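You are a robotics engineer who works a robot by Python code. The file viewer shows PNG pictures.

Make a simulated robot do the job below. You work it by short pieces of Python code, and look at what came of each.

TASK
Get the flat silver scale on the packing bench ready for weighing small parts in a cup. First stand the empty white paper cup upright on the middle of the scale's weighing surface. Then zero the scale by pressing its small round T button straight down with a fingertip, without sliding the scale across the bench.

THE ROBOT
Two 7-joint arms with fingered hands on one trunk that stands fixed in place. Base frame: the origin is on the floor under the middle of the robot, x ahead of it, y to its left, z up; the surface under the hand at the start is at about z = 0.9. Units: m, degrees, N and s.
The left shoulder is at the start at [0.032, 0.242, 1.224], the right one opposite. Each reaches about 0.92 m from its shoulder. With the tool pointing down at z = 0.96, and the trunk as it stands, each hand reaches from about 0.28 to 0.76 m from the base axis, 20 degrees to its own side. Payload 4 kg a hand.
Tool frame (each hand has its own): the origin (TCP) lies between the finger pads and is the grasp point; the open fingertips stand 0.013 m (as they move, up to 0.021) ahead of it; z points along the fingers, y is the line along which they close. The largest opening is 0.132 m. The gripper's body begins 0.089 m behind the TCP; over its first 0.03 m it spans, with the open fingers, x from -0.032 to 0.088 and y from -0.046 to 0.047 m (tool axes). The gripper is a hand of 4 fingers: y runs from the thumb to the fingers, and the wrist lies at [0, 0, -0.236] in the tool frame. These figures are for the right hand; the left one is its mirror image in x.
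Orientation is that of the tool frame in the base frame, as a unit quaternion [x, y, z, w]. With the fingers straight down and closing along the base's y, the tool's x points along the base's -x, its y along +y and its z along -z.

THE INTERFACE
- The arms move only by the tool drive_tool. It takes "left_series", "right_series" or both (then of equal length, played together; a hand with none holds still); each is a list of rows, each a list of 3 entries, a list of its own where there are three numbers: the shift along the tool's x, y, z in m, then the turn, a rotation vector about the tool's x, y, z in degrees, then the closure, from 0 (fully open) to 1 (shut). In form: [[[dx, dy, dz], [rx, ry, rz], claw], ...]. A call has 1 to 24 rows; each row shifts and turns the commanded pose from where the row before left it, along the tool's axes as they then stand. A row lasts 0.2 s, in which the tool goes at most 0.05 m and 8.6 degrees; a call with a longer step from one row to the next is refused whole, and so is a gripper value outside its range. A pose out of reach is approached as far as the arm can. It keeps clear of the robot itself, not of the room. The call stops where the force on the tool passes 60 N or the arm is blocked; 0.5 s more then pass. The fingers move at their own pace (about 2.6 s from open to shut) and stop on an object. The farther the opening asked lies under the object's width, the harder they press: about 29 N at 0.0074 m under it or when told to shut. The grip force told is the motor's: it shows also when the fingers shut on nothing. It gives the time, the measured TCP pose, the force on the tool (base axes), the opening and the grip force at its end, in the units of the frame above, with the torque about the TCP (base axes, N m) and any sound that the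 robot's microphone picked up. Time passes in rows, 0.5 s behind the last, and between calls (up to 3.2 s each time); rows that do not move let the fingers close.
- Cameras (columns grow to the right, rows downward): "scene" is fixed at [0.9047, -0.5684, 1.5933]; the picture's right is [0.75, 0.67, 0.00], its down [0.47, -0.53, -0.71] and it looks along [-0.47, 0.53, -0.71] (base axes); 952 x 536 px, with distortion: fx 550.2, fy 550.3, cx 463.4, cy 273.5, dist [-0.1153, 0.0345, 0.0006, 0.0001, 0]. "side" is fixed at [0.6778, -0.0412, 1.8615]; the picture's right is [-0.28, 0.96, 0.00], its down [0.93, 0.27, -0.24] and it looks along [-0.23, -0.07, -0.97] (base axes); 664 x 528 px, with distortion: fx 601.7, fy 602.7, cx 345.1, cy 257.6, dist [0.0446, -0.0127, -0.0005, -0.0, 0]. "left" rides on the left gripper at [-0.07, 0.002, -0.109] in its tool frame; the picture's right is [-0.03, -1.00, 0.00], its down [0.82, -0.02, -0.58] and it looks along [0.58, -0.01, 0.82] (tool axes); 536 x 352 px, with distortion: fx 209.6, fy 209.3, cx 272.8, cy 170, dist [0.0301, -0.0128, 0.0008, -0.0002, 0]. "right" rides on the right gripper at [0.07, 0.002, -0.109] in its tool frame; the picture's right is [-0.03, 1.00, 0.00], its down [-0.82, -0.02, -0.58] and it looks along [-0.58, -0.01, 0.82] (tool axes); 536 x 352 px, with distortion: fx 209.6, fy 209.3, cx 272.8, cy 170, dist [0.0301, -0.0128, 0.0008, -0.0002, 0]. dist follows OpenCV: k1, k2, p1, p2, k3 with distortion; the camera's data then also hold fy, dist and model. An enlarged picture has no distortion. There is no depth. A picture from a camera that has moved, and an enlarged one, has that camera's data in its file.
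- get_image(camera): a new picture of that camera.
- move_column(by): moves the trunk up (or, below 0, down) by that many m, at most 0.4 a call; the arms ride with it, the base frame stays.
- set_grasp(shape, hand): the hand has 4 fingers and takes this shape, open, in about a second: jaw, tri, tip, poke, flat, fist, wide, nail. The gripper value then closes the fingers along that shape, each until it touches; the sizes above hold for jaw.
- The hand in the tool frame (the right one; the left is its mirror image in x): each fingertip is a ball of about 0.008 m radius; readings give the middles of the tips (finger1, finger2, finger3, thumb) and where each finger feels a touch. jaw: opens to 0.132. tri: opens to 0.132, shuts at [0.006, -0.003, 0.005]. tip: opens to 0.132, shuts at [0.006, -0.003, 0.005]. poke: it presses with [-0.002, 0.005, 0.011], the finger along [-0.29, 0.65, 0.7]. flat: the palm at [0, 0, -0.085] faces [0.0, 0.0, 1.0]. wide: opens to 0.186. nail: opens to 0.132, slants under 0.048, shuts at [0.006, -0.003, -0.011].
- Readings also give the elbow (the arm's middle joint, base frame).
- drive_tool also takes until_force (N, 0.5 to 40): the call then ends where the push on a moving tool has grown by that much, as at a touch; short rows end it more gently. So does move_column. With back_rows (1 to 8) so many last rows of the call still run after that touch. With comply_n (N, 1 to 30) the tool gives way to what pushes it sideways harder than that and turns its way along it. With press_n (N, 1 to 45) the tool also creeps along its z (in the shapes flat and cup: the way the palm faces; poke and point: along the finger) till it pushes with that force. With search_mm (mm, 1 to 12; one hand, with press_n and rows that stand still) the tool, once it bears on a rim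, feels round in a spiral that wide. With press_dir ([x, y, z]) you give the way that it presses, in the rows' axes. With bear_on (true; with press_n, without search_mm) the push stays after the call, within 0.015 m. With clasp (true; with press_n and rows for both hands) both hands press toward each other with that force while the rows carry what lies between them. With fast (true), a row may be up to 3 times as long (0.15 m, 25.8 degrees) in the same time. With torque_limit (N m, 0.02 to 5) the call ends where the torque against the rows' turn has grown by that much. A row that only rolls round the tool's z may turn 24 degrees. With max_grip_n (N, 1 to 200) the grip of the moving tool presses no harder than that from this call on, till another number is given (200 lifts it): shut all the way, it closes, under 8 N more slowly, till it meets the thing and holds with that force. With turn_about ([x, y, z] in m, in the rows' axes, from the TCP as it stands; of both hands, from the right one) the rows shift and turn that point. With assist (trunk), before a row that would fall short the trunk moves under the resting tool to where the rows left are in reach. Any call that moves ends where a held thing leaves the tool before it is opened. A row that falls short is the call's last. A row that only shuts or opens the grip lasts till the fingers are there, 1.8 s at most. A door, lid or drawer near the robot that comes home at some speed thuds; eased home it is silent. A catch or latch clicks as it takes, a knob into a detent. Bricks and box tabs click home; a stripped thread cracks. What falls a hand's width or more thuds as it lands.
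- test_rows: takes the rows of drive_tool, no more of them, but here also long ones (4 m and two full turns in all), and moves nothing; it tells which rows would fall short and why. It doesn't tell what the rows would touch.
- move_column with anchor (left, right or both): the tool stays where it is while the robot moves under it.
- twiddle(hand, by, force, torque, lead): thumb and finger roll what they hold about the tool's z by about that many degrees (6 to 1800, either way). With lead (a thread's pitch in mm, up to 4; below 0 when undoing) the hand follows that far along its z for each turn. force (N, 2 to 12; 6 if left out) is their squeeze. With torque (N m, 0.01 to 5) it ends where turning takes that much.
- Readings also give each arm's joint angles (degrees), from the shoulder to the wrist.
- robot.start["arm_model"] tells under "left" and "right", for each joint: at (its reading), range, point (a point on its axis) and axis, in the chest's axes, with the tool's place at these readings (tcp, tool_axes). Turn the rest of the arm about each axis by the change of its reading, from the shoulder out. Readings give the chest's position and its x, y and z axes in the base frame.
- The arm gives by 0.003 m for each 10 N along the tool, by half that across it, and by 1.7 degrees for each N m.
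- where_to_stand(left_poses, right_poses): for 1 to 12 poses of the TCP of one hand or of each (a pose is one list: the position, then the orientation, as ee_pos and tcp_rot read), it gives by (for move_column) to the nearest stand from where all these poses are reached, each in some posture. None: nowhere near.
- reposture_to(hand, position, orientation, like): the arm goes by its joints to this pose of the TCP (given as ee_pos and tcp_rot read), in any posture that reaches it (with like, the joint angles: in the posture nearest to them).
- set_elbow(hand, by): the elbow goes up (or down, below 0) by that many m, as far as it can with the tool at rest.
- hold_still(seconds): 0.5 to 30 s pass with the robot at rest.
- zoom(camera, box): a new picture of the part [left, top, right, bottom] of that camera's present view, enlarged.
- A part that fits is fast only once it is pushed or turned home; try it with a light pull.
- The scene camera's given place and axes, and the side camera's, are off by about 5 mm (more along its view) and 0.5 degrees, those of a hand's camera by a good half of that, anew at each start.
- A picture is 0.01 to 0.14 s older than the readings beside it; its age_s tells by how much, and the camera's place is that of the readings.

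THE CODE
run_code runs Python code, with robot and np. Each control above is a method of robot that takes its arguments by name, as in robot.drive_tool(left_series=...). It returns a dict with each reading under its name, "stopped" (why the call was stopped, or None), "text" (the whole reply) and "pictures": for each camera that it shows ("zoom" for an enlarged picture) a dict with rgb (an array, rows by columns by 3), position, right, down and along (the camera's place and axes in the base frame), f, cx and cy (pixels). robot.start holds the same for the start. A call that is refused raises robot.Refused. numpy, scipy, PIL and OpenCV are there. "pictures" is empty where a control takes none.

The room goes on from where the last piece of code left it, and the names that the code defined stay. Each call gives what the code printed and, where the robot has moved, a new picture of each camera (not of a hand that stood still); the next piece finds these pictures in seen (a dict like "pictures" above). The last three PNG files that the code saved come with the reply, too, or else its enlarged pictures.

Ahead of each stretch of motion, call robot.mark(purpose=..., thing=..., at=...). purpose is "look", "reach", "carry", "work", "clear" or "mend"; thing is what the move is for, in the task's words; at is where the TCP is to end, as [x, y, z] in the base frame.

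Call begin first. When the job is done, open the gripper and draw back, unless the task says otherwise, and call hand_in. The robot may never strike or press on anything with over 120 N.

Request:
begin()

```text
The code runs in /workdir/runs/start0.
time: 0.0
left_ee_pos: [0.4561, 0.1176, 1.2008]
left_tcp_rot: [0.0, 1.0, -0.001, 0.0]
left_contact_force: [0.8, 0.0, -1.1]
left_torque: [0.0, 0.02, 0.01]
left_grip_width: 0.1319
left_gripper_force: 0.1
left_shape: jaw
left_fingertips: [[-0.0181, 0.074, 0.005], [0.0183, 0.0739, 0.0053], [0.0178, -0.074, 0.0048], [-0.0184, -0.0744, 0.0045]]
left_joint angles: [105.5, 30.1, -71.0, 98.5, -74.1, 112.9, -16.4]
left_elbow: [0.3402, 0.3898, 1.3028]
right_ee_pos: [0.4484, -0.3082, 1.201]
right_tcp_rot: [0.0, 1.0, 0.0, 0.0]
right_contact_force: [0.0, -0.6, -0.9]
right_torque: [0.02, 0.01, -0.03]
right_grip_width: 0.1318
right_gripper_force: 0.0
right_shape: jaw
right_fingertips: [[0.0189, 0.0743, 0.0057], [-0.0173, 0.0739, 0.0046], [-0.0178, -0.0748, 0.0053], [0.0181, -0.0738, 0.0044]]
right_joint angles: [108.5, 56.2, -74.7, 103.2, 106.4, -115.2, -38.2]
right_elbow: [0.2437, -0.5225, 1.2925]
trunk travel left (down, up): [-0.45, 0.305]
chest position: [0.0129, 0.0001, 1.2226]
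chest axes: [[0.9988, -0.0002, -0.0483], [0.0002, 1.0, 0.0], [0.0483, 0.0, 0.9988]]
at 0 s; pictures: scene, right, left, side
```

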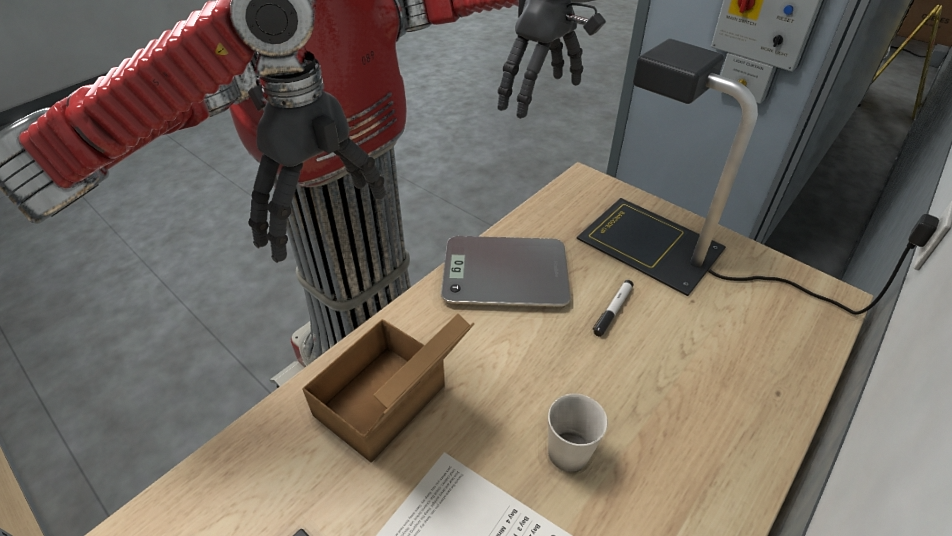

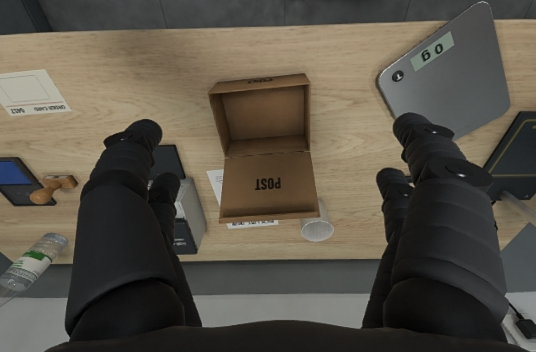

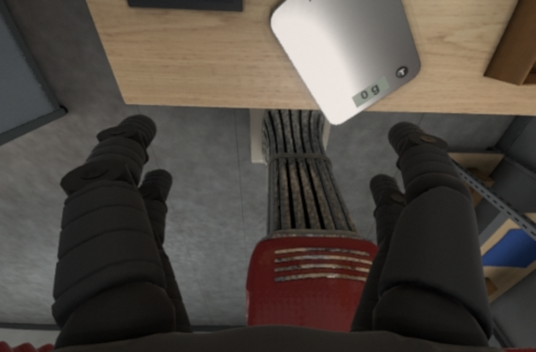

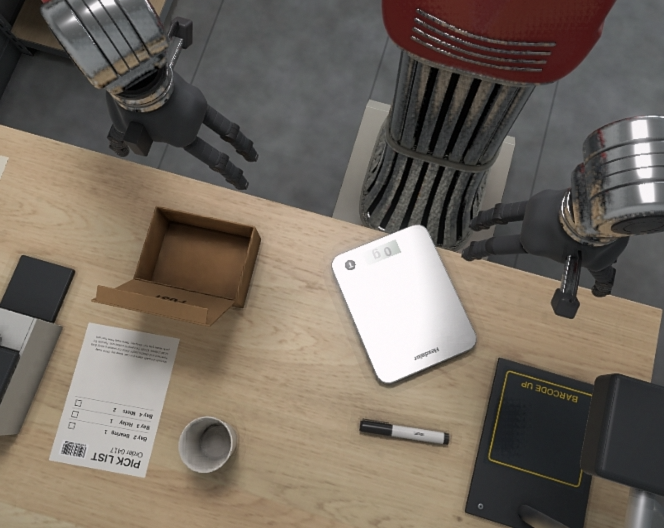

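```python
import numpy as np, cv2
from PIL import Image
print(robot.start.keys())
for k,v in robot.start['pictures'].items():
    print(k,{a:(b if a!='rgb' else b.shape) for a,b in v.items()})
z1=robot.zoom(camera='side',box=[320,210,490,390])
z2=robot.zoom(camera='scene',box=[425,215,595,325])
z3=robot.zoom(camera='side',box=[160,395,260,495])
for z in (z1,z2,z3):
    print(z['text']); print({a:(b if a!='rgb' else b.shape) for a,b in z['pictures']['zoom'].items()})
print(robot.start['arm_model'])
```

```text
dict_keys(['stopped', 'text', 'time', 'left_ee_pos', 'left_tcp_rot', 'left_contact_force', 'left_torque', 'left_grip_width', 'left_gripper_force', 'left_shape', 'left_fingertips', 'left_joint angles', 'left_elbow', 'right_ee_pos', 'right_tcp_rot', 'right_contact_force', 'right_torque', 'right_grip_width', 'right_gripper_force', 'right_shape', 'right_fingertips', 'right_joint angles', 'right_elbow', 'trunk travel left (down, up)', 'chest position', 'chest axes', 'pictures', 'arm_model'])
scene {'position': array([ 0.9047, -0.5684,  1.5933]), 'right': array([0.7459, 0.6661, 0.    ]), 'down': array([ 0.4697, -0.526 , -0.709 ]), 'along': array([-0.4723,  0.5288, -0.7052]), 'f': 550.2, 'cx': 463.4, 'cy': 273.5, 'fy': 550.3, 'dist': array([-1.153e-01,  3.450e-02,  6.000e-04,  1.000e-04,  0.000e+00]), 'model': 'radial', 'age_s': 0.022, 'rgb': (536, 952, 3)}
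right {'position': array([ 0.3783, -0.3059,  1.309 ]), 'right': array([ 0.026 ,  0.9997, -0.0018]), 'down': array([ 0.8162, -0.0202,  0.5774]), 'along': array([ 0.5772, -0.0165, -0.8165]), 'f': 209.6, 'cx': 272.8, 'cy': 170.0, 'fy': 209.3, 'dist': array([ 0.0301, -0.0128,  0.0008, -0.0002,  0.    ]), 'model': 'radial', 'age_s': 0.042, 'rgb': (352, 536, 3)}
left {'position': array([0.5256, 0.1191, 1.3094]), 'right': array([ 2.320e-02, -9.998e-01, -7.000e-04]), 'down': array([-0.8154, -0.0193,  0.5787]), 'along': array([-0.5785, -0.0129, -0.8155]), 'f': 209.6, 'cx': 272.8, 'cy': 170.0, 'fy': 209.3, 'dist': array([ 0.0301, -0.0128,  0.0008, -0.0002,  0.    ]), 'model': 'radial', 'age_s': 0.035, 'rgb': (352, 536, 3)}
side {'position': array([ 0.6778, -0.0412,  1.8615]), 'right': array([-0.2784,  0.9605,  0.    ]), 'down': array([ 0.9318,  0.2701, -0.2426]), 'along': array([-0.233 , -0.0675, -0.9701]), 'f': 601.7, 'cx': 345.1, 'cy': 257.6, 'fy': 602.7, 'dist': array([ 0.0446, -0.0127, -0.0005, -0.    ,  0.    ]), 'model': 'radial', 'age_s': 0.043, 'rgb': (528, 664, 3)}
2.92 times; it has an f, cx and cy of its own
{'position': array([ 0.6778, -0.0412,  1.8615]), 'right': array([-0.2784,  0.9605,  0.    ]), 'down': array([ 0.9318,  0.2701, -0.2426]), 'along': array([-0.233 , -0.0675, -0.9701]), 'f': 1755.3, 'cx': 157.7, 'cy': 138.5, 'age_s': 0.043, 'rgb': (524, 664, 3)}
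4.84 times; it has an f, cx and cy of its own
{'position': array([ 0.9047, -0.5684,  1.5933]), 'right': array([0.7459, 0.6661, 0.    ]), 'down': array([ 0.4697, -0.526 , -0.709 ]), 'along': array([-0.4723,  0.5288, -0.7052]), 'f': 2663.0, 'cx': 248.1, 'cy': 285.4, 'age_s': 0.022, 'rgb': (537, 952, 3)}
5.28 times; it has an f, cx and cy of its own
{'position': array([ 0.6778, -0.0412,  1.8615]), 'right': array([-0.2784,  0.9605,  0.    ]), 'down': array([ 0.9318,  0.2701, -0.2426]), 'along': array([-0.233 , -0.0675, -0.9701]), 'f': 3179.4, 'cx': 1041.2, 'cy': -720.8, 'age_s': 0.043, 'rgb': (524, 664, 3)}
{'left': {'at': [105.47, 30.07, -70.99, 98.52, -74.15, 112.95, -16.44], 'range': [[-66.0, 170.0], [-23.0, 147.0], [-147.0, 147.0], [2.0, 144.0], [-164.0, 164.0], [-115.0, 115.0], [-172.0, 172.0]], 'point': [[0.0189, 0.1704, 0.0015], [0.0189, 0.2424, 0.0015], [0.1073, 0.2956, 0.026], [0.3251, 0.3944, 0.0969], [0.3775, 0.3136, 0.1479], [0.4311, 0.1176, 0.2371], [0.4337, 0.1176, 0.1821]], 'axis': [[0.0, -1.0, 0.0], [-0.2676, 0.0, 0.9635], [-0.8339, -0.5011, -0.2316], [0.4103, -0.2819, -0.8673], [-0.2417, 0.8834, -0.4015], [0.958, 0.2831, 0.0461], [-0.048, -0.0005, 0.9988]], 'slides': [False, False, False, False, False, False, False], 'tcp': [0.4424, 0.1177, 0.001], 'tool_axes': [[-0.9988, -0.0001, -0.048], [-0.0001, 1.0, 0.0005], [0.048, 0.0005, -0.9988]]}, 'right': {'at': [108.53, 56.21, -74.66, 103.16, 106.37, -115.22, -38.17], 'range': [[-66.0, 170.0], [-23.0, 147.0], [-147.0, 147.0], [2.0, 144.0], [-164.0, 164.0], [-115.0, 115.0], [-172.0, 172.0]], 'point': [[0.0189, -0.1704, 0.0015], [0.0189, -0.2424, 0.0015], [0.0748, -0.3305, 0.0203], [0.2261, -0.5197, 0.0797], [0.3028, -0.4666, 0.1359], [0.4222, -0.3086, 0.2363], [0.4248, -0.3086, 0.1814]], 'axis': [[0.0, -1.0, 0.0],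 [0.3186, 0.0, -0.9479], [0.5272, -0.8311, 0.1772], [-0.5156, -0.1471, 0.8441], [0.5376, 0.7115, 0.4524], [0.7855, -0.6177, 0.0382], [0.0484, -0.0002, -0.9988]], 'slides': [False, False, False, False, False, False, False], 'tcp': [0.4336, -0.3087, 0.0002], 'tool_axes': [[-0.9988, -0.0003, -0.0484], [-0.0003, 1.0, -0.0002], [0.0484, -0.0002, -0.9988]]}}
at 0 s; pictures: 002_zoom.png, 003_zoom.png, 004_zoom.png
```

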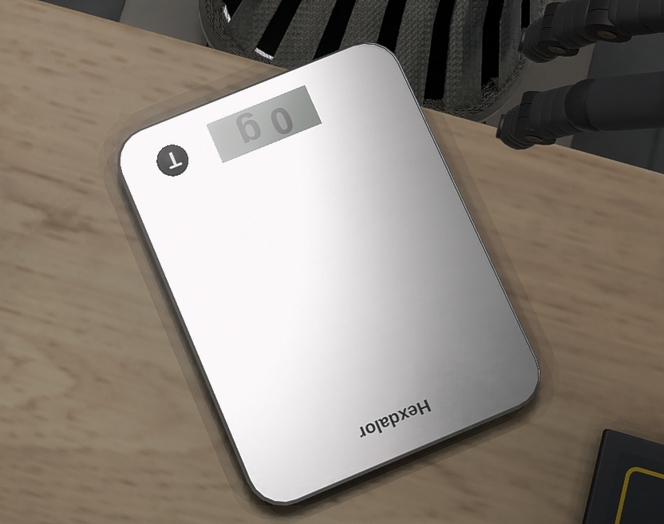

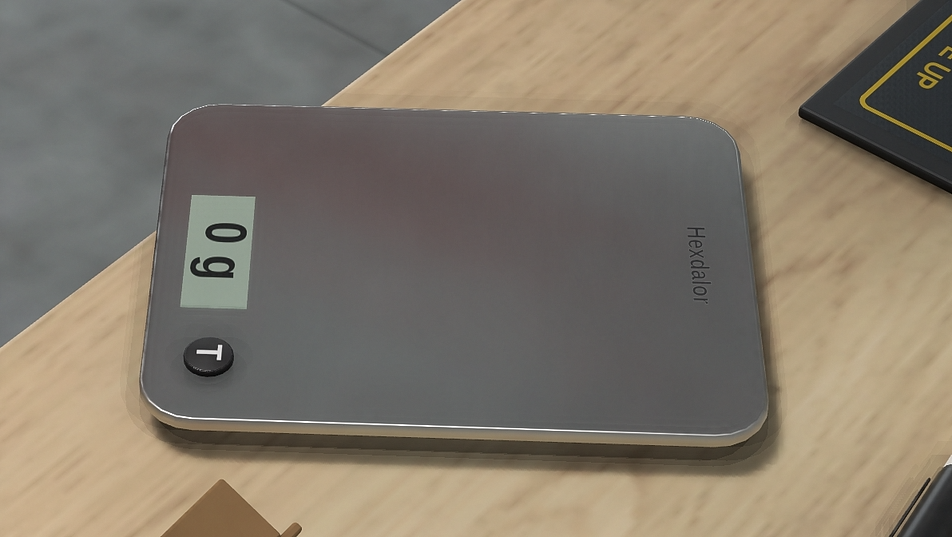

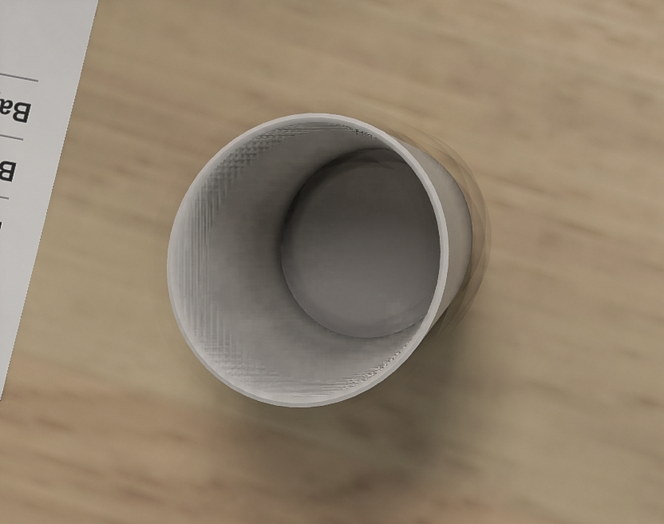

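```python
z4=robot.zoom(camera='scene',box=[520,380,640,490])
z5=robot.zoom(camera='right',box=[280,180,360,260])
z6=robot.zoom(camera='left',box=[260,0,440,130])
Z={'s1':z1,'sc':z2,'s3':z3,'c4':z4,'r5':z5,'l6':z6}
Z={k:v['pictures']['zoom'] for k,v in Z.items()}
for k in Z: print(k,{a:(b if a!='rgb' else b.shape) for a,b in Z[k].items()})
```

```text
s1 {'position': array([ 0.6778, -0.0412,  1.8615]), 'right': array([-0.2784,  0.9605,  0.    ]), 'down': array([ 0.9318,  0.2701, -0.2426]), 'along': array([-0.233 , -0.0675, -0.9701]), 'f': 1755.3, 'cx': 157.7, 'cy': 138.5, 'age_s': 0.043, 'rgb': (524, 664, 3)}
sc {'position': array([ 0.9047, -0.5684,  1.5933]), 'right': array([0.7459, 0.6661, 0.    ]), 'down': array([ 0.4697, -0.526 , -0.709 ]), 'along': array([-0.4723,  0.5288, -0.7052]), 'f': 2663.0, 'cx': 248.1, 'cy': 285.4, 'age_s': 0.022, 'rgb': (537, 952, 3)}
s3 {'position': array([ 0.6778, -0.0412,  1.8615]), 'right': array([-0.2784,  0.9605,  0.    ]), 'down': array([ 0.9318,  0.2701, -0.2426]), 'along': array([-0.233 , -0.0675, -0.9701]), 'f': 3179.4, 'cx': 1041.2, 'cy': -720.8, 'age_s': 0.043, 'rgb': (524, 664, 3)}
c4 {'position': array([ 0.9047, -0.5684,  1.5933]), 'right': array([0.7459, 0.6661, 0.    ]), 'down': array([ 0.4697, -0.526 , -0.709 ]), 'along': array([-0.4723,  0.5288, -0.7052]), 'f': 2554.0, 'cx': -77.9, 'cy': -497.1, 'age_s': 0.022, 'rgb': (537, 952, 3)}
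r5 {'position': array([ 0.3783, -0.3059,  1.309 ]), 'right': array([ 0.026 ,  0.9997, -0.0018]), 'down': array([ 0.8162, -0.0202,  0.5774]), 'along': array([ 0.5772, -0.0165, -0.8165]), 'f': 924.0, 'cx': 60.9, 'cy': -44.1, 'age_s': 0.042, 'rgb': (351, 536, 3)}
l6 {'position': array([0.5256, 0.1191, 1.3094]), 'right': array([ 2.320e-02, -9.998e-01, -7.000e-04]), 'down': array([-0.8154, -0.0193,  0.5787]), 'along': array([-0.5785, -0.0129, -0.8155]), 'f': 572.2, 'cx': 60.2, 'cy': 459.1, 'age_s': 0.035, 'rgb': (351, 536, 3)}
at 0 s; pictures: 005_zoom.png, 006_zoom.png, 007_zoom.png
```

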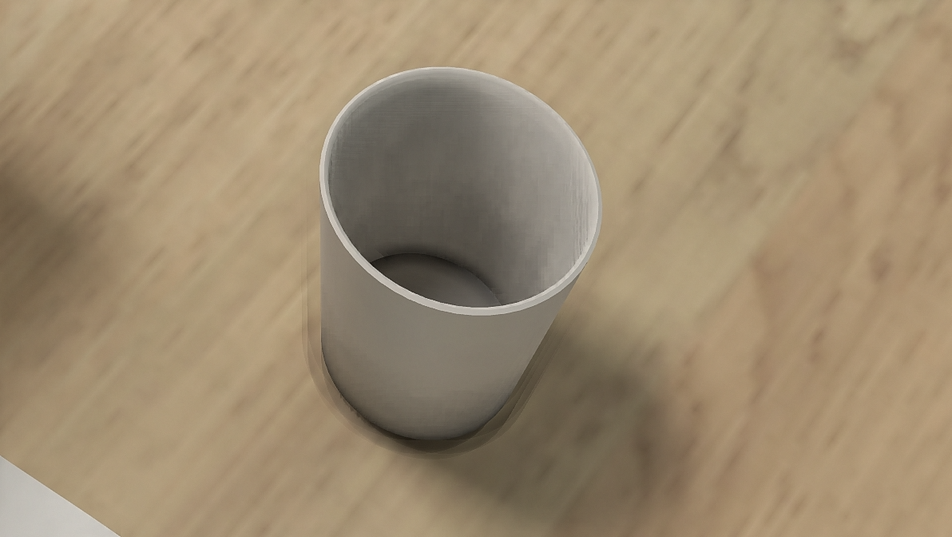

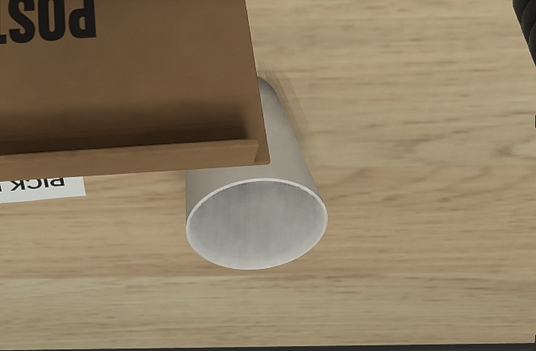

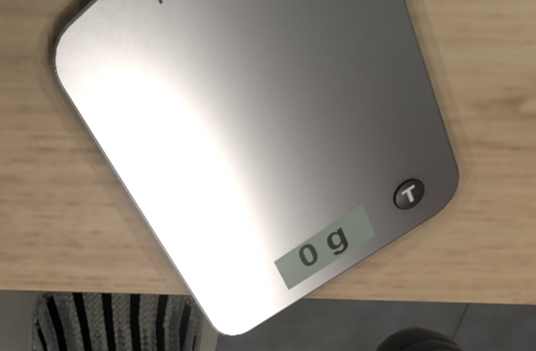

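```python
S=robot.start['pictures']
def ray(c,uv):
    u,v=uv
    if 'dist' in c:
        K=np.array([[c['f'],0,c['cx']],[0,c['fy'],c['cy']],[0,0,1]])
        x,y=cv2.undistortPoints(np.array([[[u,v]]],float),K,np.array(c['dist']))[0,0]
    else:
        x=(u-c['cx'])/c['f']; y=(v-c['cy'])/c['f']
    d=x*np.array(c['right'])+y*np.array(c['down'])+np.array(c['along'])
    return np.array(c['position']),d/np.linalg.norm(d)
def proj(c,P):
    P=np.atleast_2d(P)-np.array(c['position'])
    x=P@c['right'];y=P@c['down'];z=P@c['along']
    x=x/z;y=y/z
    if 'dist' in c:
        k1,k2,p1,p2,k3=c['dist'];r=x*x+y*y;s=1+k1*r+k2*r*r+k3*r**3
        x,y=x*s+2*p1*x*y+p2*(r+2*x*x),y*s+p1*(r+2*y*y)+2*p2*x*y
    return np.stack([c['cx']+c['f']*x,c['cy']+c.get('fy',c['f'])*y],1)
def tri(*obs):
    A=np.zeros((3,3));b=np.zeros(3);R=[]
    for c,uv in obs:
        o,d=ray(c,uv);M=np.eye(3)-np.outer(d,d);A+=M;b+=M@o;R.append((o,M))
    p=np.linalg.solve(A,b)
    return p,[round(float(np.linalg.norm(M@(p-o))),4) for o,M in R]
def onz(c,uv,z):
    o,d=ray(c,uv);return o+d*(z-o[2])/d[2]
np.set_printoptions(precision=4,suppress=True)
feat={'T':[(172.5,160),(208.5,354.5),(409.5,193),(397.5,76)],
'd1':[(207,124),(180,306),(374,236)],'d2':[(222,162),(247,309),(362,205)],'d3':[(305,85),(191,195),(290,289)],'d4':[(322,123),(255,196),(274,262)]}
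cams=[Z['s1'],Z['sc'],Z['l6'],S['right']]
for k,v in feat.items():
    print(k,tri(*zip(cams,v)),tri(*zip(cams[:2],v[:2])))
    if len(v)==4: print(' hands',tri(*zip(cams[2:],v[2:])))
# cup rim
rim={'s3':[(167,265),(318,113),(448,245),(300,407),(205,165),(410,155),(415,352),(205,365)],
'c4':[(320,175),(440,67),(602,210),(485,315),(355,100),(555,112),(565,285),(372,275)],
'r5':[(186,230),(262,178),(328,217),(250,270)]}
for z in (0.97,0.98,0.99,1.0,1.01):
    for k in rim:
        P=np.array([onz(Z[k],uv,z)[:2] for uv in rim[k]])
        s=np.linalg.lstsq(np.c_[2*P,np.ones(len(P))],(P**2).sum(1),rcond=None)[0]
        print(z,k,s[:2],np.sqrt(s[2]+s[0]**2+s[1]**2))
# bench-level features
print('paper',tri((S['scene'],(445,453)),(S['side'],(179.5,338))))
print('barcode corner',tri((S['scene'],(577,238)),(S['side'],(499,359))))
```

```text
T (array([ 0.4619, -0.0972,  0.9208]), [0.0019, 0.0041, 0.0039, 0.0011]) (array([ 0.4613, -0.095 ,  0.9147]), [0.0015, 0.0015])
 hands (array([ 0.4602, -0.0984,  0.9252]), [0.0002, 0.0002])
d1 (array([ 0.4362, -0.085 ,  0.9182]), [0.0022, 0.0043, 0.0047]) (array([ 0.4356, -0.0823,  0.9122]), [0.0016, 0.0016])
d2 (array([ 0.455 , -0.0709,  0.9186]), [0.002, 0.0047, 0.0048]) (array([ 0.4548, -0.0682,  0.9131]), [0.002, 0.002])
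d3 (array([ 0.3995, -0.039 ,  0.918 ]), [0.0027, 0.0042, 0.0045]) (array([ 0.3981, -0.0356,  0.9111]), [0.0015, 0.0015])
d4 (array([ 0.4178, -0.0239,  0.9179]), [0.0023, 0.0042, 0.0046]) (array([ 0.4171, -0.0208,  0.9121]), [0.0016, 0.0016])
0.97 s3 [ 0.7787 -0.2168] 0.03773713974053971
0.97 c4 [ 0.7728 -0.2004] 0.03772128671223074
0.97 r5 [ 0.8079 -0.2068] 0.04000845778893404
0.98 s3 [ 0.7776 -0.2148] 0.037313840360402806
0.98 c4 [ 0.7749 -0.2063] 0.03711610001701181
0.98 r5 [ 0.7952 -0.2098] 0.038828267293706836
0.99 s3 [ 0.7765 -0.2129] 0.03689054098024274
0.99 c4 [ 0.777  -0.2122] 0.03651091332181917
0.99 r5 [ 0.7826 -0.2127] 0.037648076798441385
1.0 s3 [ 0.7753 -0.2109] 0.036467241600095894
1.0 c4 [ 0.7791 -0.2181] 0.035905726626591916
1.0 r5 [ 0.7699 -0.2156] 0.036467886303196195
1.01 s3 [ 0.7742 -0.2089] 0.036043942219940214
1.01 c4 [ 0.7813 -0.224 ] 0.035300539931398735
1.01 r5 [ 0.7572 -0.2185] 0.035287695807946655
paper (array([ 0.6487, -0.3233,  0.8982]), [0.0027, 0.0027])
barcode corner (array([0.5373, 0.1711, 0.898 ]), [0.0004, 0.0004])
at 0 s; pictures: none, as the robot has not moved
```

```python
z7=robot.zoom(camera='scene',box=[290,300,490,470])['pictures']['zoom']
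z8=robot.zoom(camera='side',box=[80,195,280,335])['pictures']['zoom']
z9=robot.zoom(camera='right',box=[190,60,350,240])['pictures']['zoom']
# scale edges from side zoom at z=.917
def line(c,a,b,z): return onz(c,a,z)[:2],onz(c,b,z)[:2]
def inter(l1,l2):
    t=np.linalg.solve(np.c_[l1[1]-l1[0],l2[0]-l2[1]],l2[0]-l1[0]);return l1[0]+t[0]*(l1[1]-l1[0])
for nm,c,E in (('side',Z['s1'],[((140,130),(350,46)),((400,66),(535,360)),((525,402),(295,498)),((250,478),(122,175))]),
               ('scene',Z['sc'],[((141,370),(169,135)),((220,104),(690,117)),((739,150),(767,400)),((720,435),(185,419))])):
    for z in (0.913,0.918):
        L=[line(c,a,b,z) for a,b in E]
        C=np.array([inter(L[i],L[(i+1)%4]) for i in range(4)])
        print(nm,z,C.round(4).tolist(),C.mean(0),np.linalg.norm(C-np.roll(C,1,0),axis=1))
```

```text
side 0.913 [[0.3548, -0.0013], [0.5261, 0.1342], [0.6294, 0.0033], [0.4599, -0.1329]] [0.4926 0.0008] [0.1685 0.2185 0.1668 0.2174]
side 0.918 [[0.3565, -0.0015], [0.5269, 0.1333], [0.6297, 0.0031], [0.4611, -0.1324]] [0.4935 0.0006] [0.1676 0.2173 0.1659 0.2163]
scene 0.913 [[0.3601, -0.0026], [0.5286, 0.1356], [0.6317, 0.0063], [0.4631, -0.1324]] [0.4959 0.0017] [0.1657 0.2179 0.1653 0.2183]
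scene 0.918 [[0.3641, -0.0067], [0.5314, 0.1304], [0.6337, 0.0021], [0.4664, -0.1356]] [ 0.4989 -0.0025] [0.1645 0.2163 0.1641 0.2167]
at 0 s; pictures: 008_zoom.png, 009_zoom.png, 010_zoom.png
```

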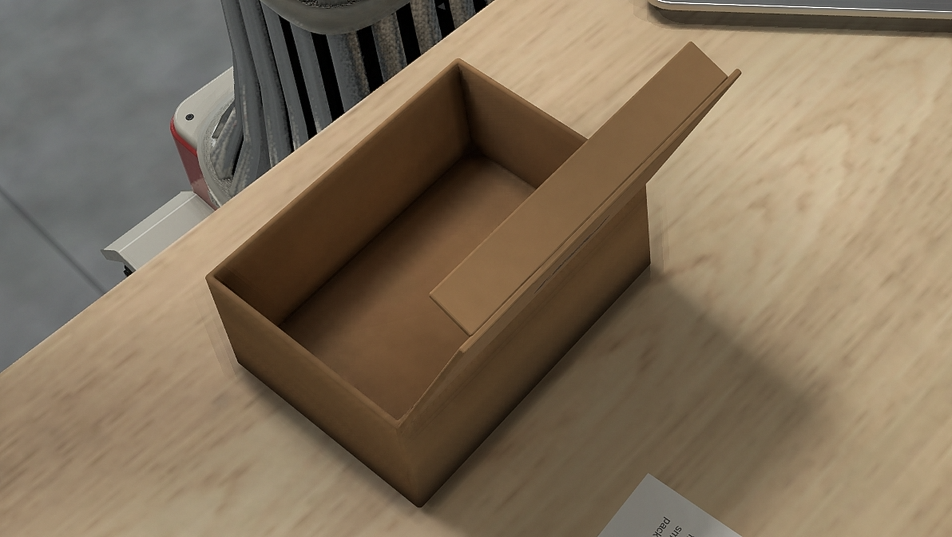

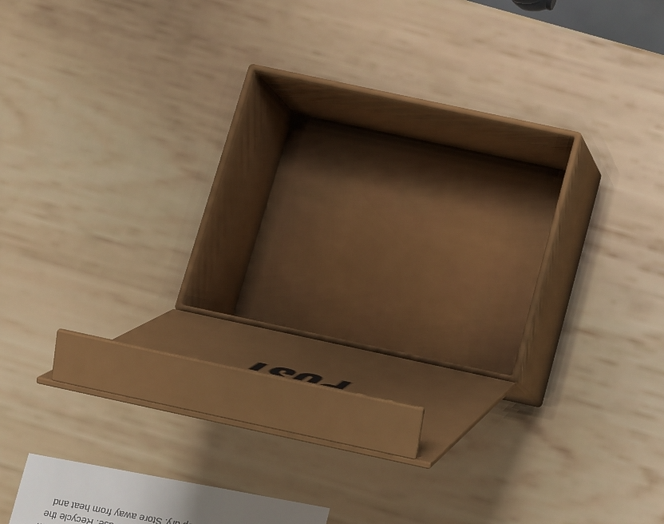

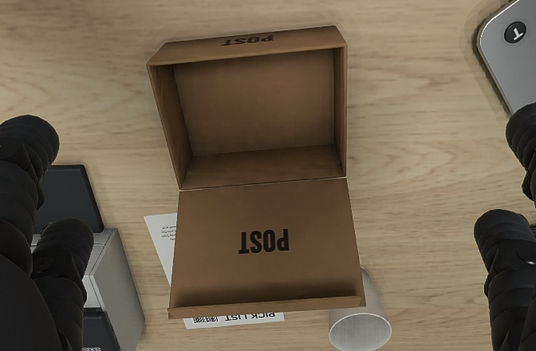

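```python
from scipy.spatial.transform import Rotation as Ro, Slerp
print('lid +y',tri((z7,(740,71)),(z8,(431,466)),(z9,(365,306))))
print('lid -y',tri((z7,(462,349)),(z8,(37,381)),(z9,(168,318))))
print('flap +y',tri((z7,(694,42)),(z8,(422,407))))
print('box near +y',tri((z7,(458,59)),(z8,(580,133)),(z9,(347,45))))
print('box near -y',tri((z7,(206,277)),(z8,(250,65)),(z9,(147,63))))
print('box base far +y',tri((z7,(650,263)),(z8,(540,406))))
print('scanner',tri((S['scene'],(636,58)),(S['side'],(598,376))),tri((S['scene'],(688,78)),(S['side'],(596,474))))
def Rtool(yaw,tilt,roll=0):
    return Ro.from_euler('z',yaw,degrees=True)*Ro.from_euler('y',-tilt,degrees=True)*Ro.from_quat([0,1,0,0])*Ro.from_euler('z',roll,degrees=True)
def rows_to(p0,R0,p1,R1,cl):
    return [[list(map(float,R0.inv().apply(np.array(p1)-p0))),list(map(float,(R0.inv()*R1).as_rotvec(degrees=True))),cl]]
p0=np.array(robot.start['right_ee_pos']);R0=Ro.from_quat(robot.start['right_tcp_rot'])
for yaw in (0,20,-15):
  for tilt in (0,10,15,20,25,30):
    R=Rtool(yaw,tilt)
    r=robot.test_rows(right_series=rows_to(p0,R0,[0.777,-0.213,0.965],R,0))
    print(yaw,tilt,r['text'].replace('\n',' | '))
print(robot.where_to_stand(right_poses=[[0.777,-0.213,0.965,0,1,0,0],[0.5,0,0.98,0,1,0,0]])['text'])
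```

```text
lid +y (array([ 0.6283, -0.239 ,  1.0827]), [0.0011, 0.0019, 0.0015])
lid -y (array([ 0.6389, -0.3975,  1.0837]), [0.0007, 0.0015, 0.0018])
flap +y (array([ 0.608 , -0.246 ,  1.0895]), [0.0013, 0.0013])
box near +y (array([ 0.4568, -0.2509,  0.9667]), [0.0018, 0.0026, 0.0011])
box near -y (array([ 0.4675, -0.4095,  0.9673]), [0.0027, 0.0017, 0.0016])
box base far +y (array([ 0.5743, -0.2425,  0.8977]), [0.0015, 0.0015])
scanner (array([0.5768, 0.1839, 1.2639]), [0.003, 0.003]) (array([0.6607, 0.1988, 1.2557]), [0.008, 0.008])
0 0 right hand would fall short: row 1 (row 1: the arm is stretched; short by 0.076 m and 0.0 degrees; no clear posture reaches the last pose from here; it does with the tool turned by [0.0, -30.0, 0.0] degrees about the base axes; with assist the robot looks for a place from which the rows are in reach) | right fingertips at the last pose, as now bent (base frame): [[0.757, -0.139, 0.961], [0.793, -0.139, 0.961], [0.793, -0.287, 0.961], [0.757, -0.287, 0.961]]
0 10 right hand would fall short: row 1 (row 1: the arm is stretched; short by 0.028 m and 1.0 degrees; no clear posture reaches the last pose from here; it does with the tool turned by [21.0, -21.0, 4.0] degrees about the base axes; with assist the robot looks for a place from which the rows are in reach) | right fingertips at the last pose, as now bent (base frame): [[0.758, -0.139, 0.958], [0.794, -0.139, 0.964], [0.794, -0.287, 0.964], [0.758, -0.287, 0.958]]
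0 15 every row is in reach | right fingertips at the last pose, as now bent (base frame): [[0.759, -0.139, 0.956], [0.794, -0.139, 0.966], [0.794, -0.287, 0.966], [0.759, -0.287, 0.956]]
0 20 every row is in reach | right fingertips at the last pose, as now bent (base frame): [[0.76, -0.139, 0.955], [0.794, -0.139, 0.967], [0.794, -0.287, 0.967], [0.76, -0.287, 0.955]]
0 25 every row is in reach | right fingertips at the last pose, as now bent (base frame): [[0.761, -0.139, 0.954], [0.793, -0.139, 0.969], [0.794, -0.287, 0.969], [0.761, -0.287, 0.954]]
0 30 every row is in reach | right fingertips at the last pose, as now bent (base frame): [[0.762, -0.139, 0.952], [0.793, -0.139, 0.97], [0.793, -0.287, 0.97], [0.762, -0.287, 0.952]]
20 0 right hand would fall short: row 1 (row 1: the arm is stretched; short by 0.076 m and 3.0 degrees; no clear posture reaches the last pose from here; it does with the tool turned by [10.0, -28.0, 0.0] degrees about the base axes; with assist the robot looks for a place from which the rows are in reach) | right fingertips at the last pose, as now bent (base frame): [[0.733, -0.15, 0.961], [0.767, -0.138, 0.961], [0.817, -0.277, 0.961], [0.784, -0.289, 0.961]]
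20 10 right hand would fall short: row 1 (row 1: the arm is stretched; short by 0.03 m and 2.0 degrees; no clear posture reaches the last pose from here; it does with the tool turned by [10.0, -28.0, 0.0] degrees about the base axes; with assist the robot looks for a place from which the rows are in reach) | right fingertips at the last pose, as now bent (base frame): [[0.734, -0.15, 0.958], [0.767, -0.138, 0.964], [0.818, -0.277, 0.964], [0.785, -0.289, 0.958]]
20 15 right hand would fall short: row 1 (row 1: the arm is stretched; short by 0.004 m and 0.0 degrees; the last pose is in reach with the trunk moved by -0.05 m; with assist the robot looks for a place from which the rows are in reach) | right fingertips at the last pose, as now bent (base frame): [[0.735, -0.149, 0.956], [0.767, -0.138, 0.966], [0.818, -0.277, 0.966], [0.785, -0.288, 0.956]]
20 20 every row is in reach | right fingertips at the last pose, as now bent (base frame): [[0.735, -0.149, 0.955], [0.767, -0.138, 0.967], [0.818, -0.277, 0.967], [0.786, -0.288, 0.955]]
20 25 every row is in reach | right fingertips at the last pose, as now bent (base frame): [[0.736, -0.149, 0.954], [0.767, -0.138, 0.969], [0.818, -0.277, 0.969], [0.787, -0.288, 0.954]]
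20 30 every row is in reach | right fingertips at the last pose, as now bent (base frame): [[0.737, -0.148, 0.952], [0.767, -0.138, 0.97], [0.817, -0.277, 0.97], [0.788, -0.287, 0.952]]
-15 0 right hand would fall short: row 1 (row 1: the arm is stretched; short by 0.076 m and 3.0 degrees; no clear posture reaches the last pose from here; it does with the tool turned by [-8.0, -29.0, 0.0] degrees about the base axes; with assist the robot looks for a place from which the rows are in reach) | right fingertips at the last pose, as now bent (base frame): [[0.777, -0.137, 0.961], [0.812, -0.147, 0.961], [0.773, -0.29, 0.961], [0.739, -0.28, 0.961]]
-15 10 right hand would fall short: row 1 (row 1: the arm is stretched; short by 0.03 m and 1.0 degrees; no clear posture reaches the last pose from here; it does with the tool turned by [15.0, -26.0, 4.0] degrees about the base axes; with assist the robot looks for a place from which the rows are in reach) | right fingertips at the last pose, as now bent (base frame): [[0.778, -0.138, 0.958], [0.812, -0.147, 0.964], [0.774, -0.29, 0.964], [0.74, -0.281, 0.958]]
-15 15 right hand would fall short: row 1 (row 1: the arm is stretched; short by 0.004 m and 0.0 degrees; the last pose is in reach with the trunk moved by -0.05 m; with assist the robot looks for a place from which the rows are in reach) | right fingertips at the last pose, as now bent (base frame): [[0.779, -0.138, 0.956], [0.812, -0.147, 0.966], [0.774, -0.29, 0.966], [0.74, -0.281, 0.956]]
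-15 20 every row is in reach | right fingertips at the last pose, as now bent (base frame): [[0.78, -0.138, 0.955], [0.812, -0.147, 0.967], [0.774, -0.29, 0.967], [0.741, -0.281, 0.955]]
-15 25 every row is in reach | right fingertips at the last pose, as now bent (base frame): [[0.781, -0.138, 0.954], [0.812, -0.147, 0.969], [0.774, -0.29, 0.969], [0.742, -0.281, 0.954]]
-15 30 every row is in reach | right fingertips at the last pose, as now bent (base frame): [[0.782, -0.139, 0.952], [0.812, -0.147, 0.97], [0.773, -0.29, 0.97], [0.743, -0.282, 0.952]]
by: None
at 0 s; pictures: scene, side
```

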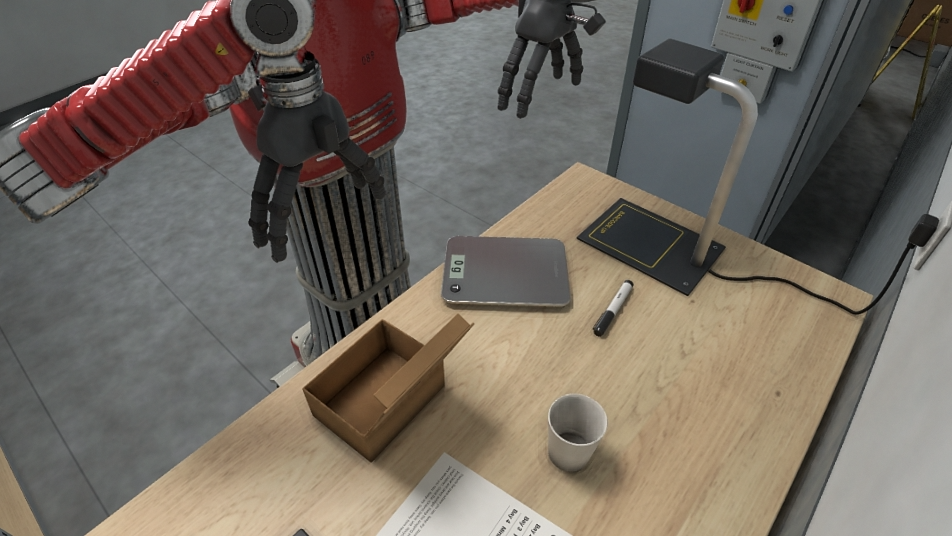

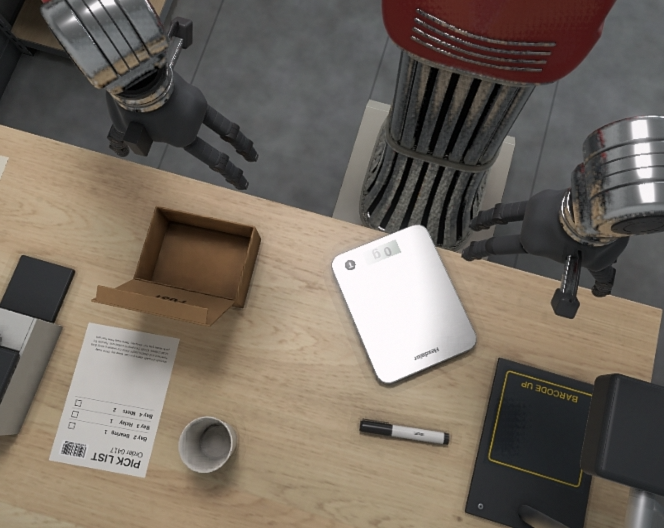

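```python
from scipy.interpolate import CubicSpline, PchipInterpolator
def plan(p0,R0,pts,R1,cl0,cl1,n,rot_end=1.0,rot_start=0.0,ease=True):
    P=np.array([p0]+list(pts),float)
    s=np.r_[0,np.cumsum(np.linalg.norm(np.diff(P,axis=0),axis=1))];s/=s[-1]
    f=PchipInterpolator(s,P,axis=0)
    t=np.linspace(0,1,n+1)
    u=0.5*t+0.5*(3*t*t-2*t**3) if ease else t
    Q=f(u);w=np.clip((u-rot_start)/(rot_end-rot_start),0,1)
    Rs=Slerp([0,1],Ro.concatenate([R0,R1]))(w)
    rows=[]
    for i in range(n):
        rows.append([[float(a) for a in Rs[i].inv().apply(Q[i+1]-Q[i])],[float(a) for a in (Rs[i].inv()*Rs[i+1]).as_rotvec(degrees=True)],float(cl0+(cl1-cl0)*u[i+1])])
    print('max step',max(np.linalg.norm(r[0]) for r in rows),max(np.linalg.norm(r[1]) for r in rows))
    return rows,Q,Rs
def pose(r,h='right'): return np.array(r[h+'_ee_pos']),Ro.from_quat(r[h+'_tcp_rot'])
cup=np.array([0.777,-0.213])
Rg=Rtool(-8,20)
rows,Q,Rs=plan(p0,R0,[[0.60,-0.255,1.185],[0.725,-0.218,1.135],[0.772,-0.212,1.035]],Rg,0,0.12,13,rot_end=0.8)
lid=np.array([np.array([0.6283,-0.239,1.085])*(1-a)+a*np.array([0.6389,-0.3975,1.085]) for a in np.linspace(0,1,30)])
for q,R in zip(Q,Rs):
    pts=q+R.apply([[0.085,0,-0.105],[0.018,-0.074,0.005],[0.018,0.074,0.005],[0,0,-0.236]])
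    print(q,[round(float(np.linalg.norm(lid-p,axis=1).min()),3) for p in pts])
extra=rows_to(Q[-1],Rg,[0.777,-0.213,0.972],Rg,0.12)
print(robot.test_rows(right_series=rows+extra)['text'])
for yaw in (30,45,60):
    print(yaw,robot.test_rows(right_series=rows+extra+rows_to(np.array([0.777,-0.213,0.972]),Rg,[0.72,-0.12,1.04],Rtool(5,20),0.12)+rows_to(np.array([0.72,-0.12,1.04]),Rtool(5,20),[0.502,0.005,0.99],Rtool(yaw,20),0.12)+rows_to(np.array([0.502,0.005,0.99]),Rtool(yaw,20),[0.49,-0.01,1.06],Rtool(yaw,20),0.12))['text'])
```

```text
max step 0.043113034746070145 2.584141831818681
[ 0.4484 -0.3082  1.201 ] [0.348, 0.235, 0.227, 0.397]
[ 0.4669 -0.3012  1.2007] [0.334, 0.219, 0.21, 0.391]
[ 0.4912 -0.2923  1.1994] [0.315, 0.197, 0.189, 0.381]
[ 0.5201 -0.282   1.1968] [0.292, 0.172, 0.165, 0.37]
[ 0.5523 -0.2708  1.1926] [0.267, 0.145, 0.141, 0.358]
[ 0.5868 -0.2593  1.1872] [0.239, 0.117, 0.121, 0.345]
[ 0.6236 -0.2474  1.1801] [0.211, 0.093, 0.11, 0.33]
[ 0.6631 -0.2346  1.1684] [0.181, 0.075, 0.112, 0.314]
[ 0.699  -0.2239  1.1527] [0.153, 0.072, 0.124, 0.295]
[ 0.7255 -0.2179  1.1346] [0.129, 0.079, 0.138, 0.276]
[ 0.7439 -0.2151  1.1112] [0.104, 0.088, 0.15, 0.253]
[ 0.7578 -0.2132  1.0834] [0.081, 0.102, 0.161, 0.229]
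[ 0.7669 -0.2122  1.0567] [0.064, 0.117, 0.173, 0.206]
[ 0.772 -0.212  1.035] [0.056, 0.13, 0.183, 0.187]
every row is in reach
right fingertips at the last pose, as now bent (base frame): [[0.77, -0.138, 0.962], [0.804, -0.143, 0.974], [0.783, -0.289, 0.974], [0.75, -0.285, 0.962]]
30 every row is in reach
right fingertips at the last pose, as now bent (base frame): [[0.438, 0.046, 1.05], [0.467, 0.063, 1.062], [0.541, -0.065, 1.062], [0.512, -0.082, 1.05]]
45 every row is in reach
right fingertips at the last pose, as now bent (base frame): [[0.425, 0.031, 1.05], [0.449, 0.055, 1.062], [0.554, -0.05, 1.062], [0.53, -0.074, 1.05]]
60 every row is in reach
right fingertips at the last pose, as now bent (base frame): [[0.416, 0.013, 1.05], [0.433, 0.043, 1.062], [0.562, -0.031, 1.062], [0.545, -0.061, 1.05]]
at 0 s; pictures: scene, side
```

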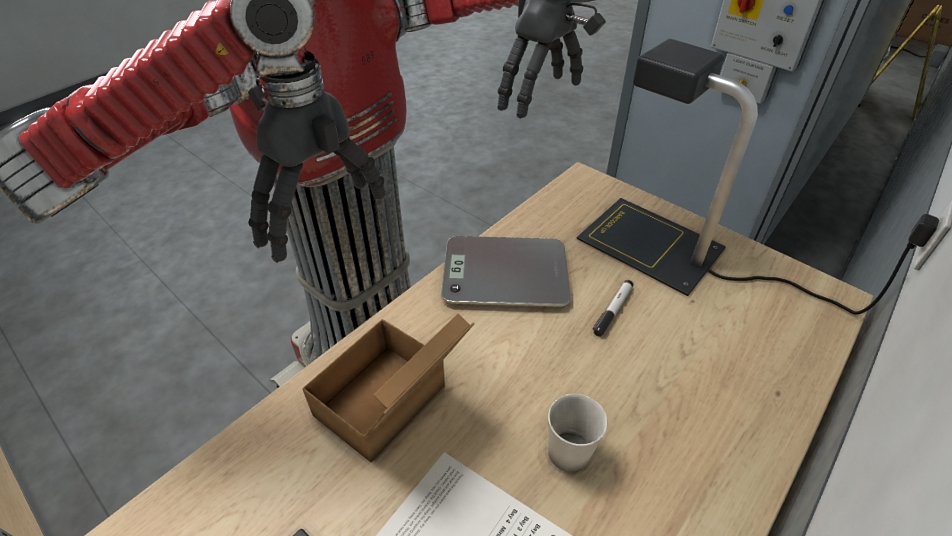

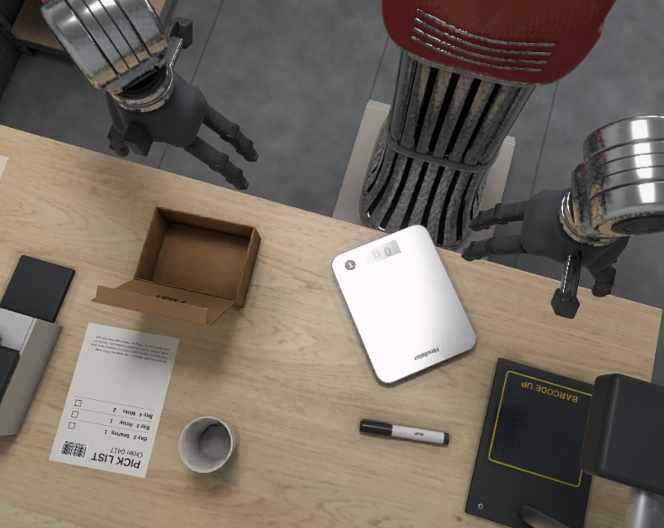

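```python
robot.mark(purpose='reach',thing='white paper cup',at=[0.777,-0.213,0.972])
r=robot.drive_tool(right_series=rows)
print(r['text'])
```

```text
time: 3.8
left_ee_pos: [0.4565, 0.1176, 1.2007]
left_tcp_rot: [0.0, 1.0, -0.001, 0.0]
left_contact_force: [-1.2, 1.2, 0.7]
left_torque: [-0.01, -0.01, -0.03]
left_grip_width: 0.1319
left_gripper_force: 0.1
left_shape: jaw
left_fingertips: [[-0.0181, 0.074, 0.005], [0.0183, 0.0739, 0.0053], [0.0178, -0.074, 0.0048], [-0.0184, -0.0744, 0.0045]]
left_joint angles: [105.4, 30.0, -71.0, 98.5, -74.1, 112.9, -16.5]
left_elbow: [0.3402, 0.3898, 1.3028]
right_ee_pos: [0.7693, -0.2129, 1.0349]
right_tcp_rot: [0.069, 0.983, -0.012, 0.172]
right_contact_force: [-0.7, 0.0, -0.1]
right_torque: [0.0, -0.03, -0.02]
right_grip_width: 0.1163
right_gripper_force: 0.1
right_shape: jaw
right_fingertips: [[0.0185, 0.0664, 0.0047], [-0.0176, 0.0658, 0.0048], [-0.0182, -0.0655, 0.0046], [0.0187, -0.0662, 0.0048]]
right_joint angles: [96.3, 16.0, -91.3, 40.7, 81.4, -75.7, -56.1]
right_elbow: [0.3791, -0.3086, 1.2445]
right joints allow a turn about the tool's z of: [230.0, -110.0]
trunk travel left (down, up): [-0.45, 0.305]
chest position: [0.0131, 0.0, 1.2227]
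chest axes: [[0.9988, -0.0001, -0.0484], [0.0001, 1.0, 0.0001], [0.0484, -0.0001, 0.9988]]
at 4 s; pictures: scene, right, side
```

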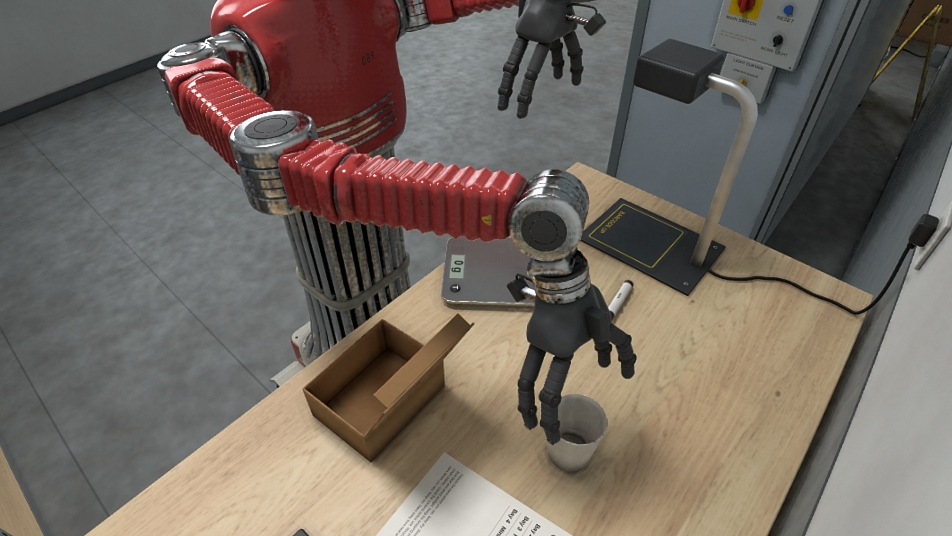

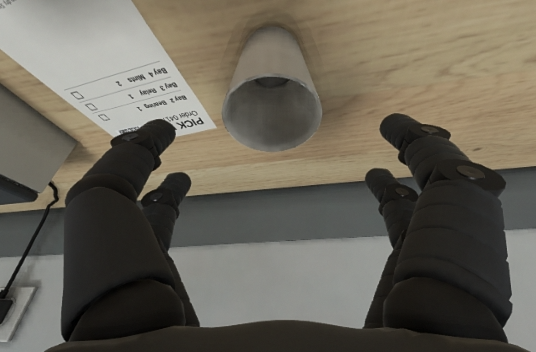

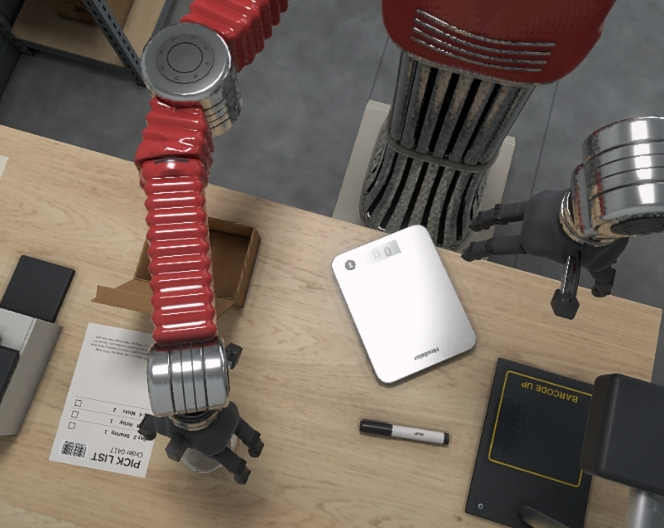

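```python
za=robot.zoom(camera='right',box=[200,10,345,165])['pictures']['zoom']
print({a:(b if a!='rgb' else b.shape) for a,b in za.items()})
```

```text
{'position': array([ 0.6685, -0.197 ,  1.1148]), 'right': array([0.1643, 0.9864, 0.0069]), 'down': array([ 0.5619, -0.0993,  0.8213]), 'along': array([ 0.8108, -0.1311, -0.5706]), 'f': 479.3, 'cx': 268.5, 'cy': 362.3, 'age_s': 0.045, 'rgb': (351, 536, 3)}
at 4 s; pictures: 038_zoom.png
```

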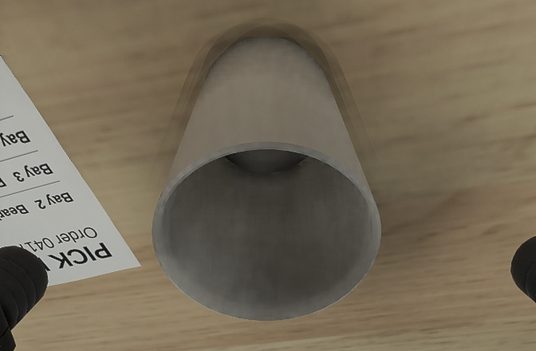

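```python
def circ(c,uvs,z):
    P=np.array([onz(c,uv,z)[:2] for uv in uvs])
    s=np.linalg.lstsq(np.c_[2*P,np.ones(len(P))],(P**2).sum(1),rcond=None)[0]
    R=np.sqrt(s[2]+s[0]**2+s[1]**2)
    return s[:2],round(float(R),4),(np.linalg.norm(P-s[:2],axis=1)-R).round(4)
for z in (0.985,0.99,0.995):
    print(z,circ(za,[(152,232),(266,142),(381,232),(267,321),(185,170),(348,168),(350,291),(185,292)],z))
for z in (0.895,0.9):
    print(z,circ(za,[(266,37),(225,50),(305,50),(208,76),(323,75)],z))
    print(z,circ(Z['c4'],[(322,350),(345,400),(430,440),(480,430),(505,400)],z))
print('paper corner',tri((za,(141,266)),(S['side'],(146,477))),onz(za,(141,266),0.9))
```

```text
0.985 (array([ 0.7831, -0.2157]), 0.0396, array([ 0.0003,  0.    ,  0.    ,  0.0005, -0.0001,  0.0001, -0.0004,
       -0.0005]))
0.99 (array([ 0.7787, -0.215 ]), 0.038, array([ 0.0003,  0.    ,  0.    ,  0.0005, -0.0001,  0.0001, -0.0003,
       -0.0005]))
0.995 (array([ 0.7743, -0.2143]), 0.0365, array([ 0.0003,  0.    ,  0.    ,  0.0005, -0.0001,  0.0001, -0.0003,
       -0.0005]))
0.895 (array([ 0.7794, -0.2153]), 0.0281, array([-0.0003,  0.0004,  0.0001, -0.0002,  0.    ]))
0.895 (array([ 0.7769, -0.2088]), 0.0279, array([ 0.0001,  0.    , -0.0003,  0.0005, -0.0003]))
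0.9 (array([ 0.7769, -0.2149]), 0.0275, array([-0.0003,  0.0003,  0.0001, -0.0002,  0.    ]))
0.9 (array([ 0.7779, -0.2114]), 0.0277, array([ 0.0001,  0.    , -0.0003,  0.0005, -0.0003]))
paper corner (array([ 0.8526, -0.3   ,  0.9076]), [0.0019, 0.0019]) [ 0.8591 -0.3058  0.9   ]
at 4 s; pictures: none, as the robot has not moved
```

```python
p,R=pose(r)
rows,Q,Rs=plan(p,R,[[0.776,-0.2145,0.971]],Rg,0.12,0.3,4)
r=robot.drive_tool(right_series=rows)
print(r['right_ee_pos'],r['right_tcp_rot'],r['right_contact_force'],r['right_grip_width'],r['stopped'])
p,R=pose(r)
if r['stopped'] is None and np.linalg.norm(p-[0.776,-0.2145,0.971])<0.006:
    r=robot.drive_tool(right_series=[[[0,0,0],[0,0,0],1.0]],max_grip_n=4)
print(r['text'])
```

```text
max step 0.01908021883984992 0.045684544969370466
[0.7769, -0.2136, 0.9706] [0.069, 0.983, -0.012, 0.172] [0.6, 0.5, -0.1] 0.0969 None
time: 7.4
left_ee_pos: [0.4565, 0.1176, 1.2006]
left_tcp_rot: [0.0, 1.0, -0.001, 0.0]
left_contact_force: [0.1, -0.5, 0.0]
left_mean force: [-0.07, -0.07, 0.25]
left_torque: [0.02, 0.01, -0.01]
left_grip_width: 0.1319
left_gripper_force: 0.0
left_shape: jaw
left_fingertips: [[-0.0181, 0.074, 0.005], [0.0183, 0.0739, 0.0053], [0.0178, -0.074, 0.0048], [-0.0184, -0.0744, 0.0045]]
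left_joint angles: [105.6, 30.0, -70.9, 98.4, -74.0, 113.1, -16.5]
left_elbow: [0.342, 0.3965, 1.3023]
right_ee_pos: [0.7768, -0.2137, 0.9707]
right_tcp_rot: [0.069, 0.983, -0.012, 0.172]
right_contact_force: [-1.2, -0.1, -0.9]
right_mean force: [-0.13, 0.16, 0.02]
right_torque: [0.0, -0.01, 0.0]
right_grip_width: 0.0562
right_gripper_force: 3.9
right_shape: jaw
right_fingertips: [[0.0185, 0.0341, 0.0047], [-0.0185, 0.0335, 0.0041], [-0.0179, -0.035, 0.0053], [0.0183, -0.0373, 0.0049]]
right_touch: [[0.0174, 0.028, 0.0057], [-0.0154, 0.0278, 0.0028], [-0.0168, -0.031, 0.0046], [0.0142, -0.0316, 0.0052]]
right_joint angles: [91.8, 14.1, -94.2, 36.6, 82.3, -69.5, -57.3]
right_elbow: [0.3845, -0.2997, 1.2191]
right joints allow a turn about the tool's z of: [230.0, -110.0]
trunk travel left (down, up): [-0.45, 0.305]
chest position: [0.0145, -0.0009, 1.2217]
chest axes: [[0.9988, -0.0001, -0.0491], [0.0001, 1.0, 0.0], [0.0491, 0.0, 0.9988]]
at 7 s; pictures: scene, right, side
```

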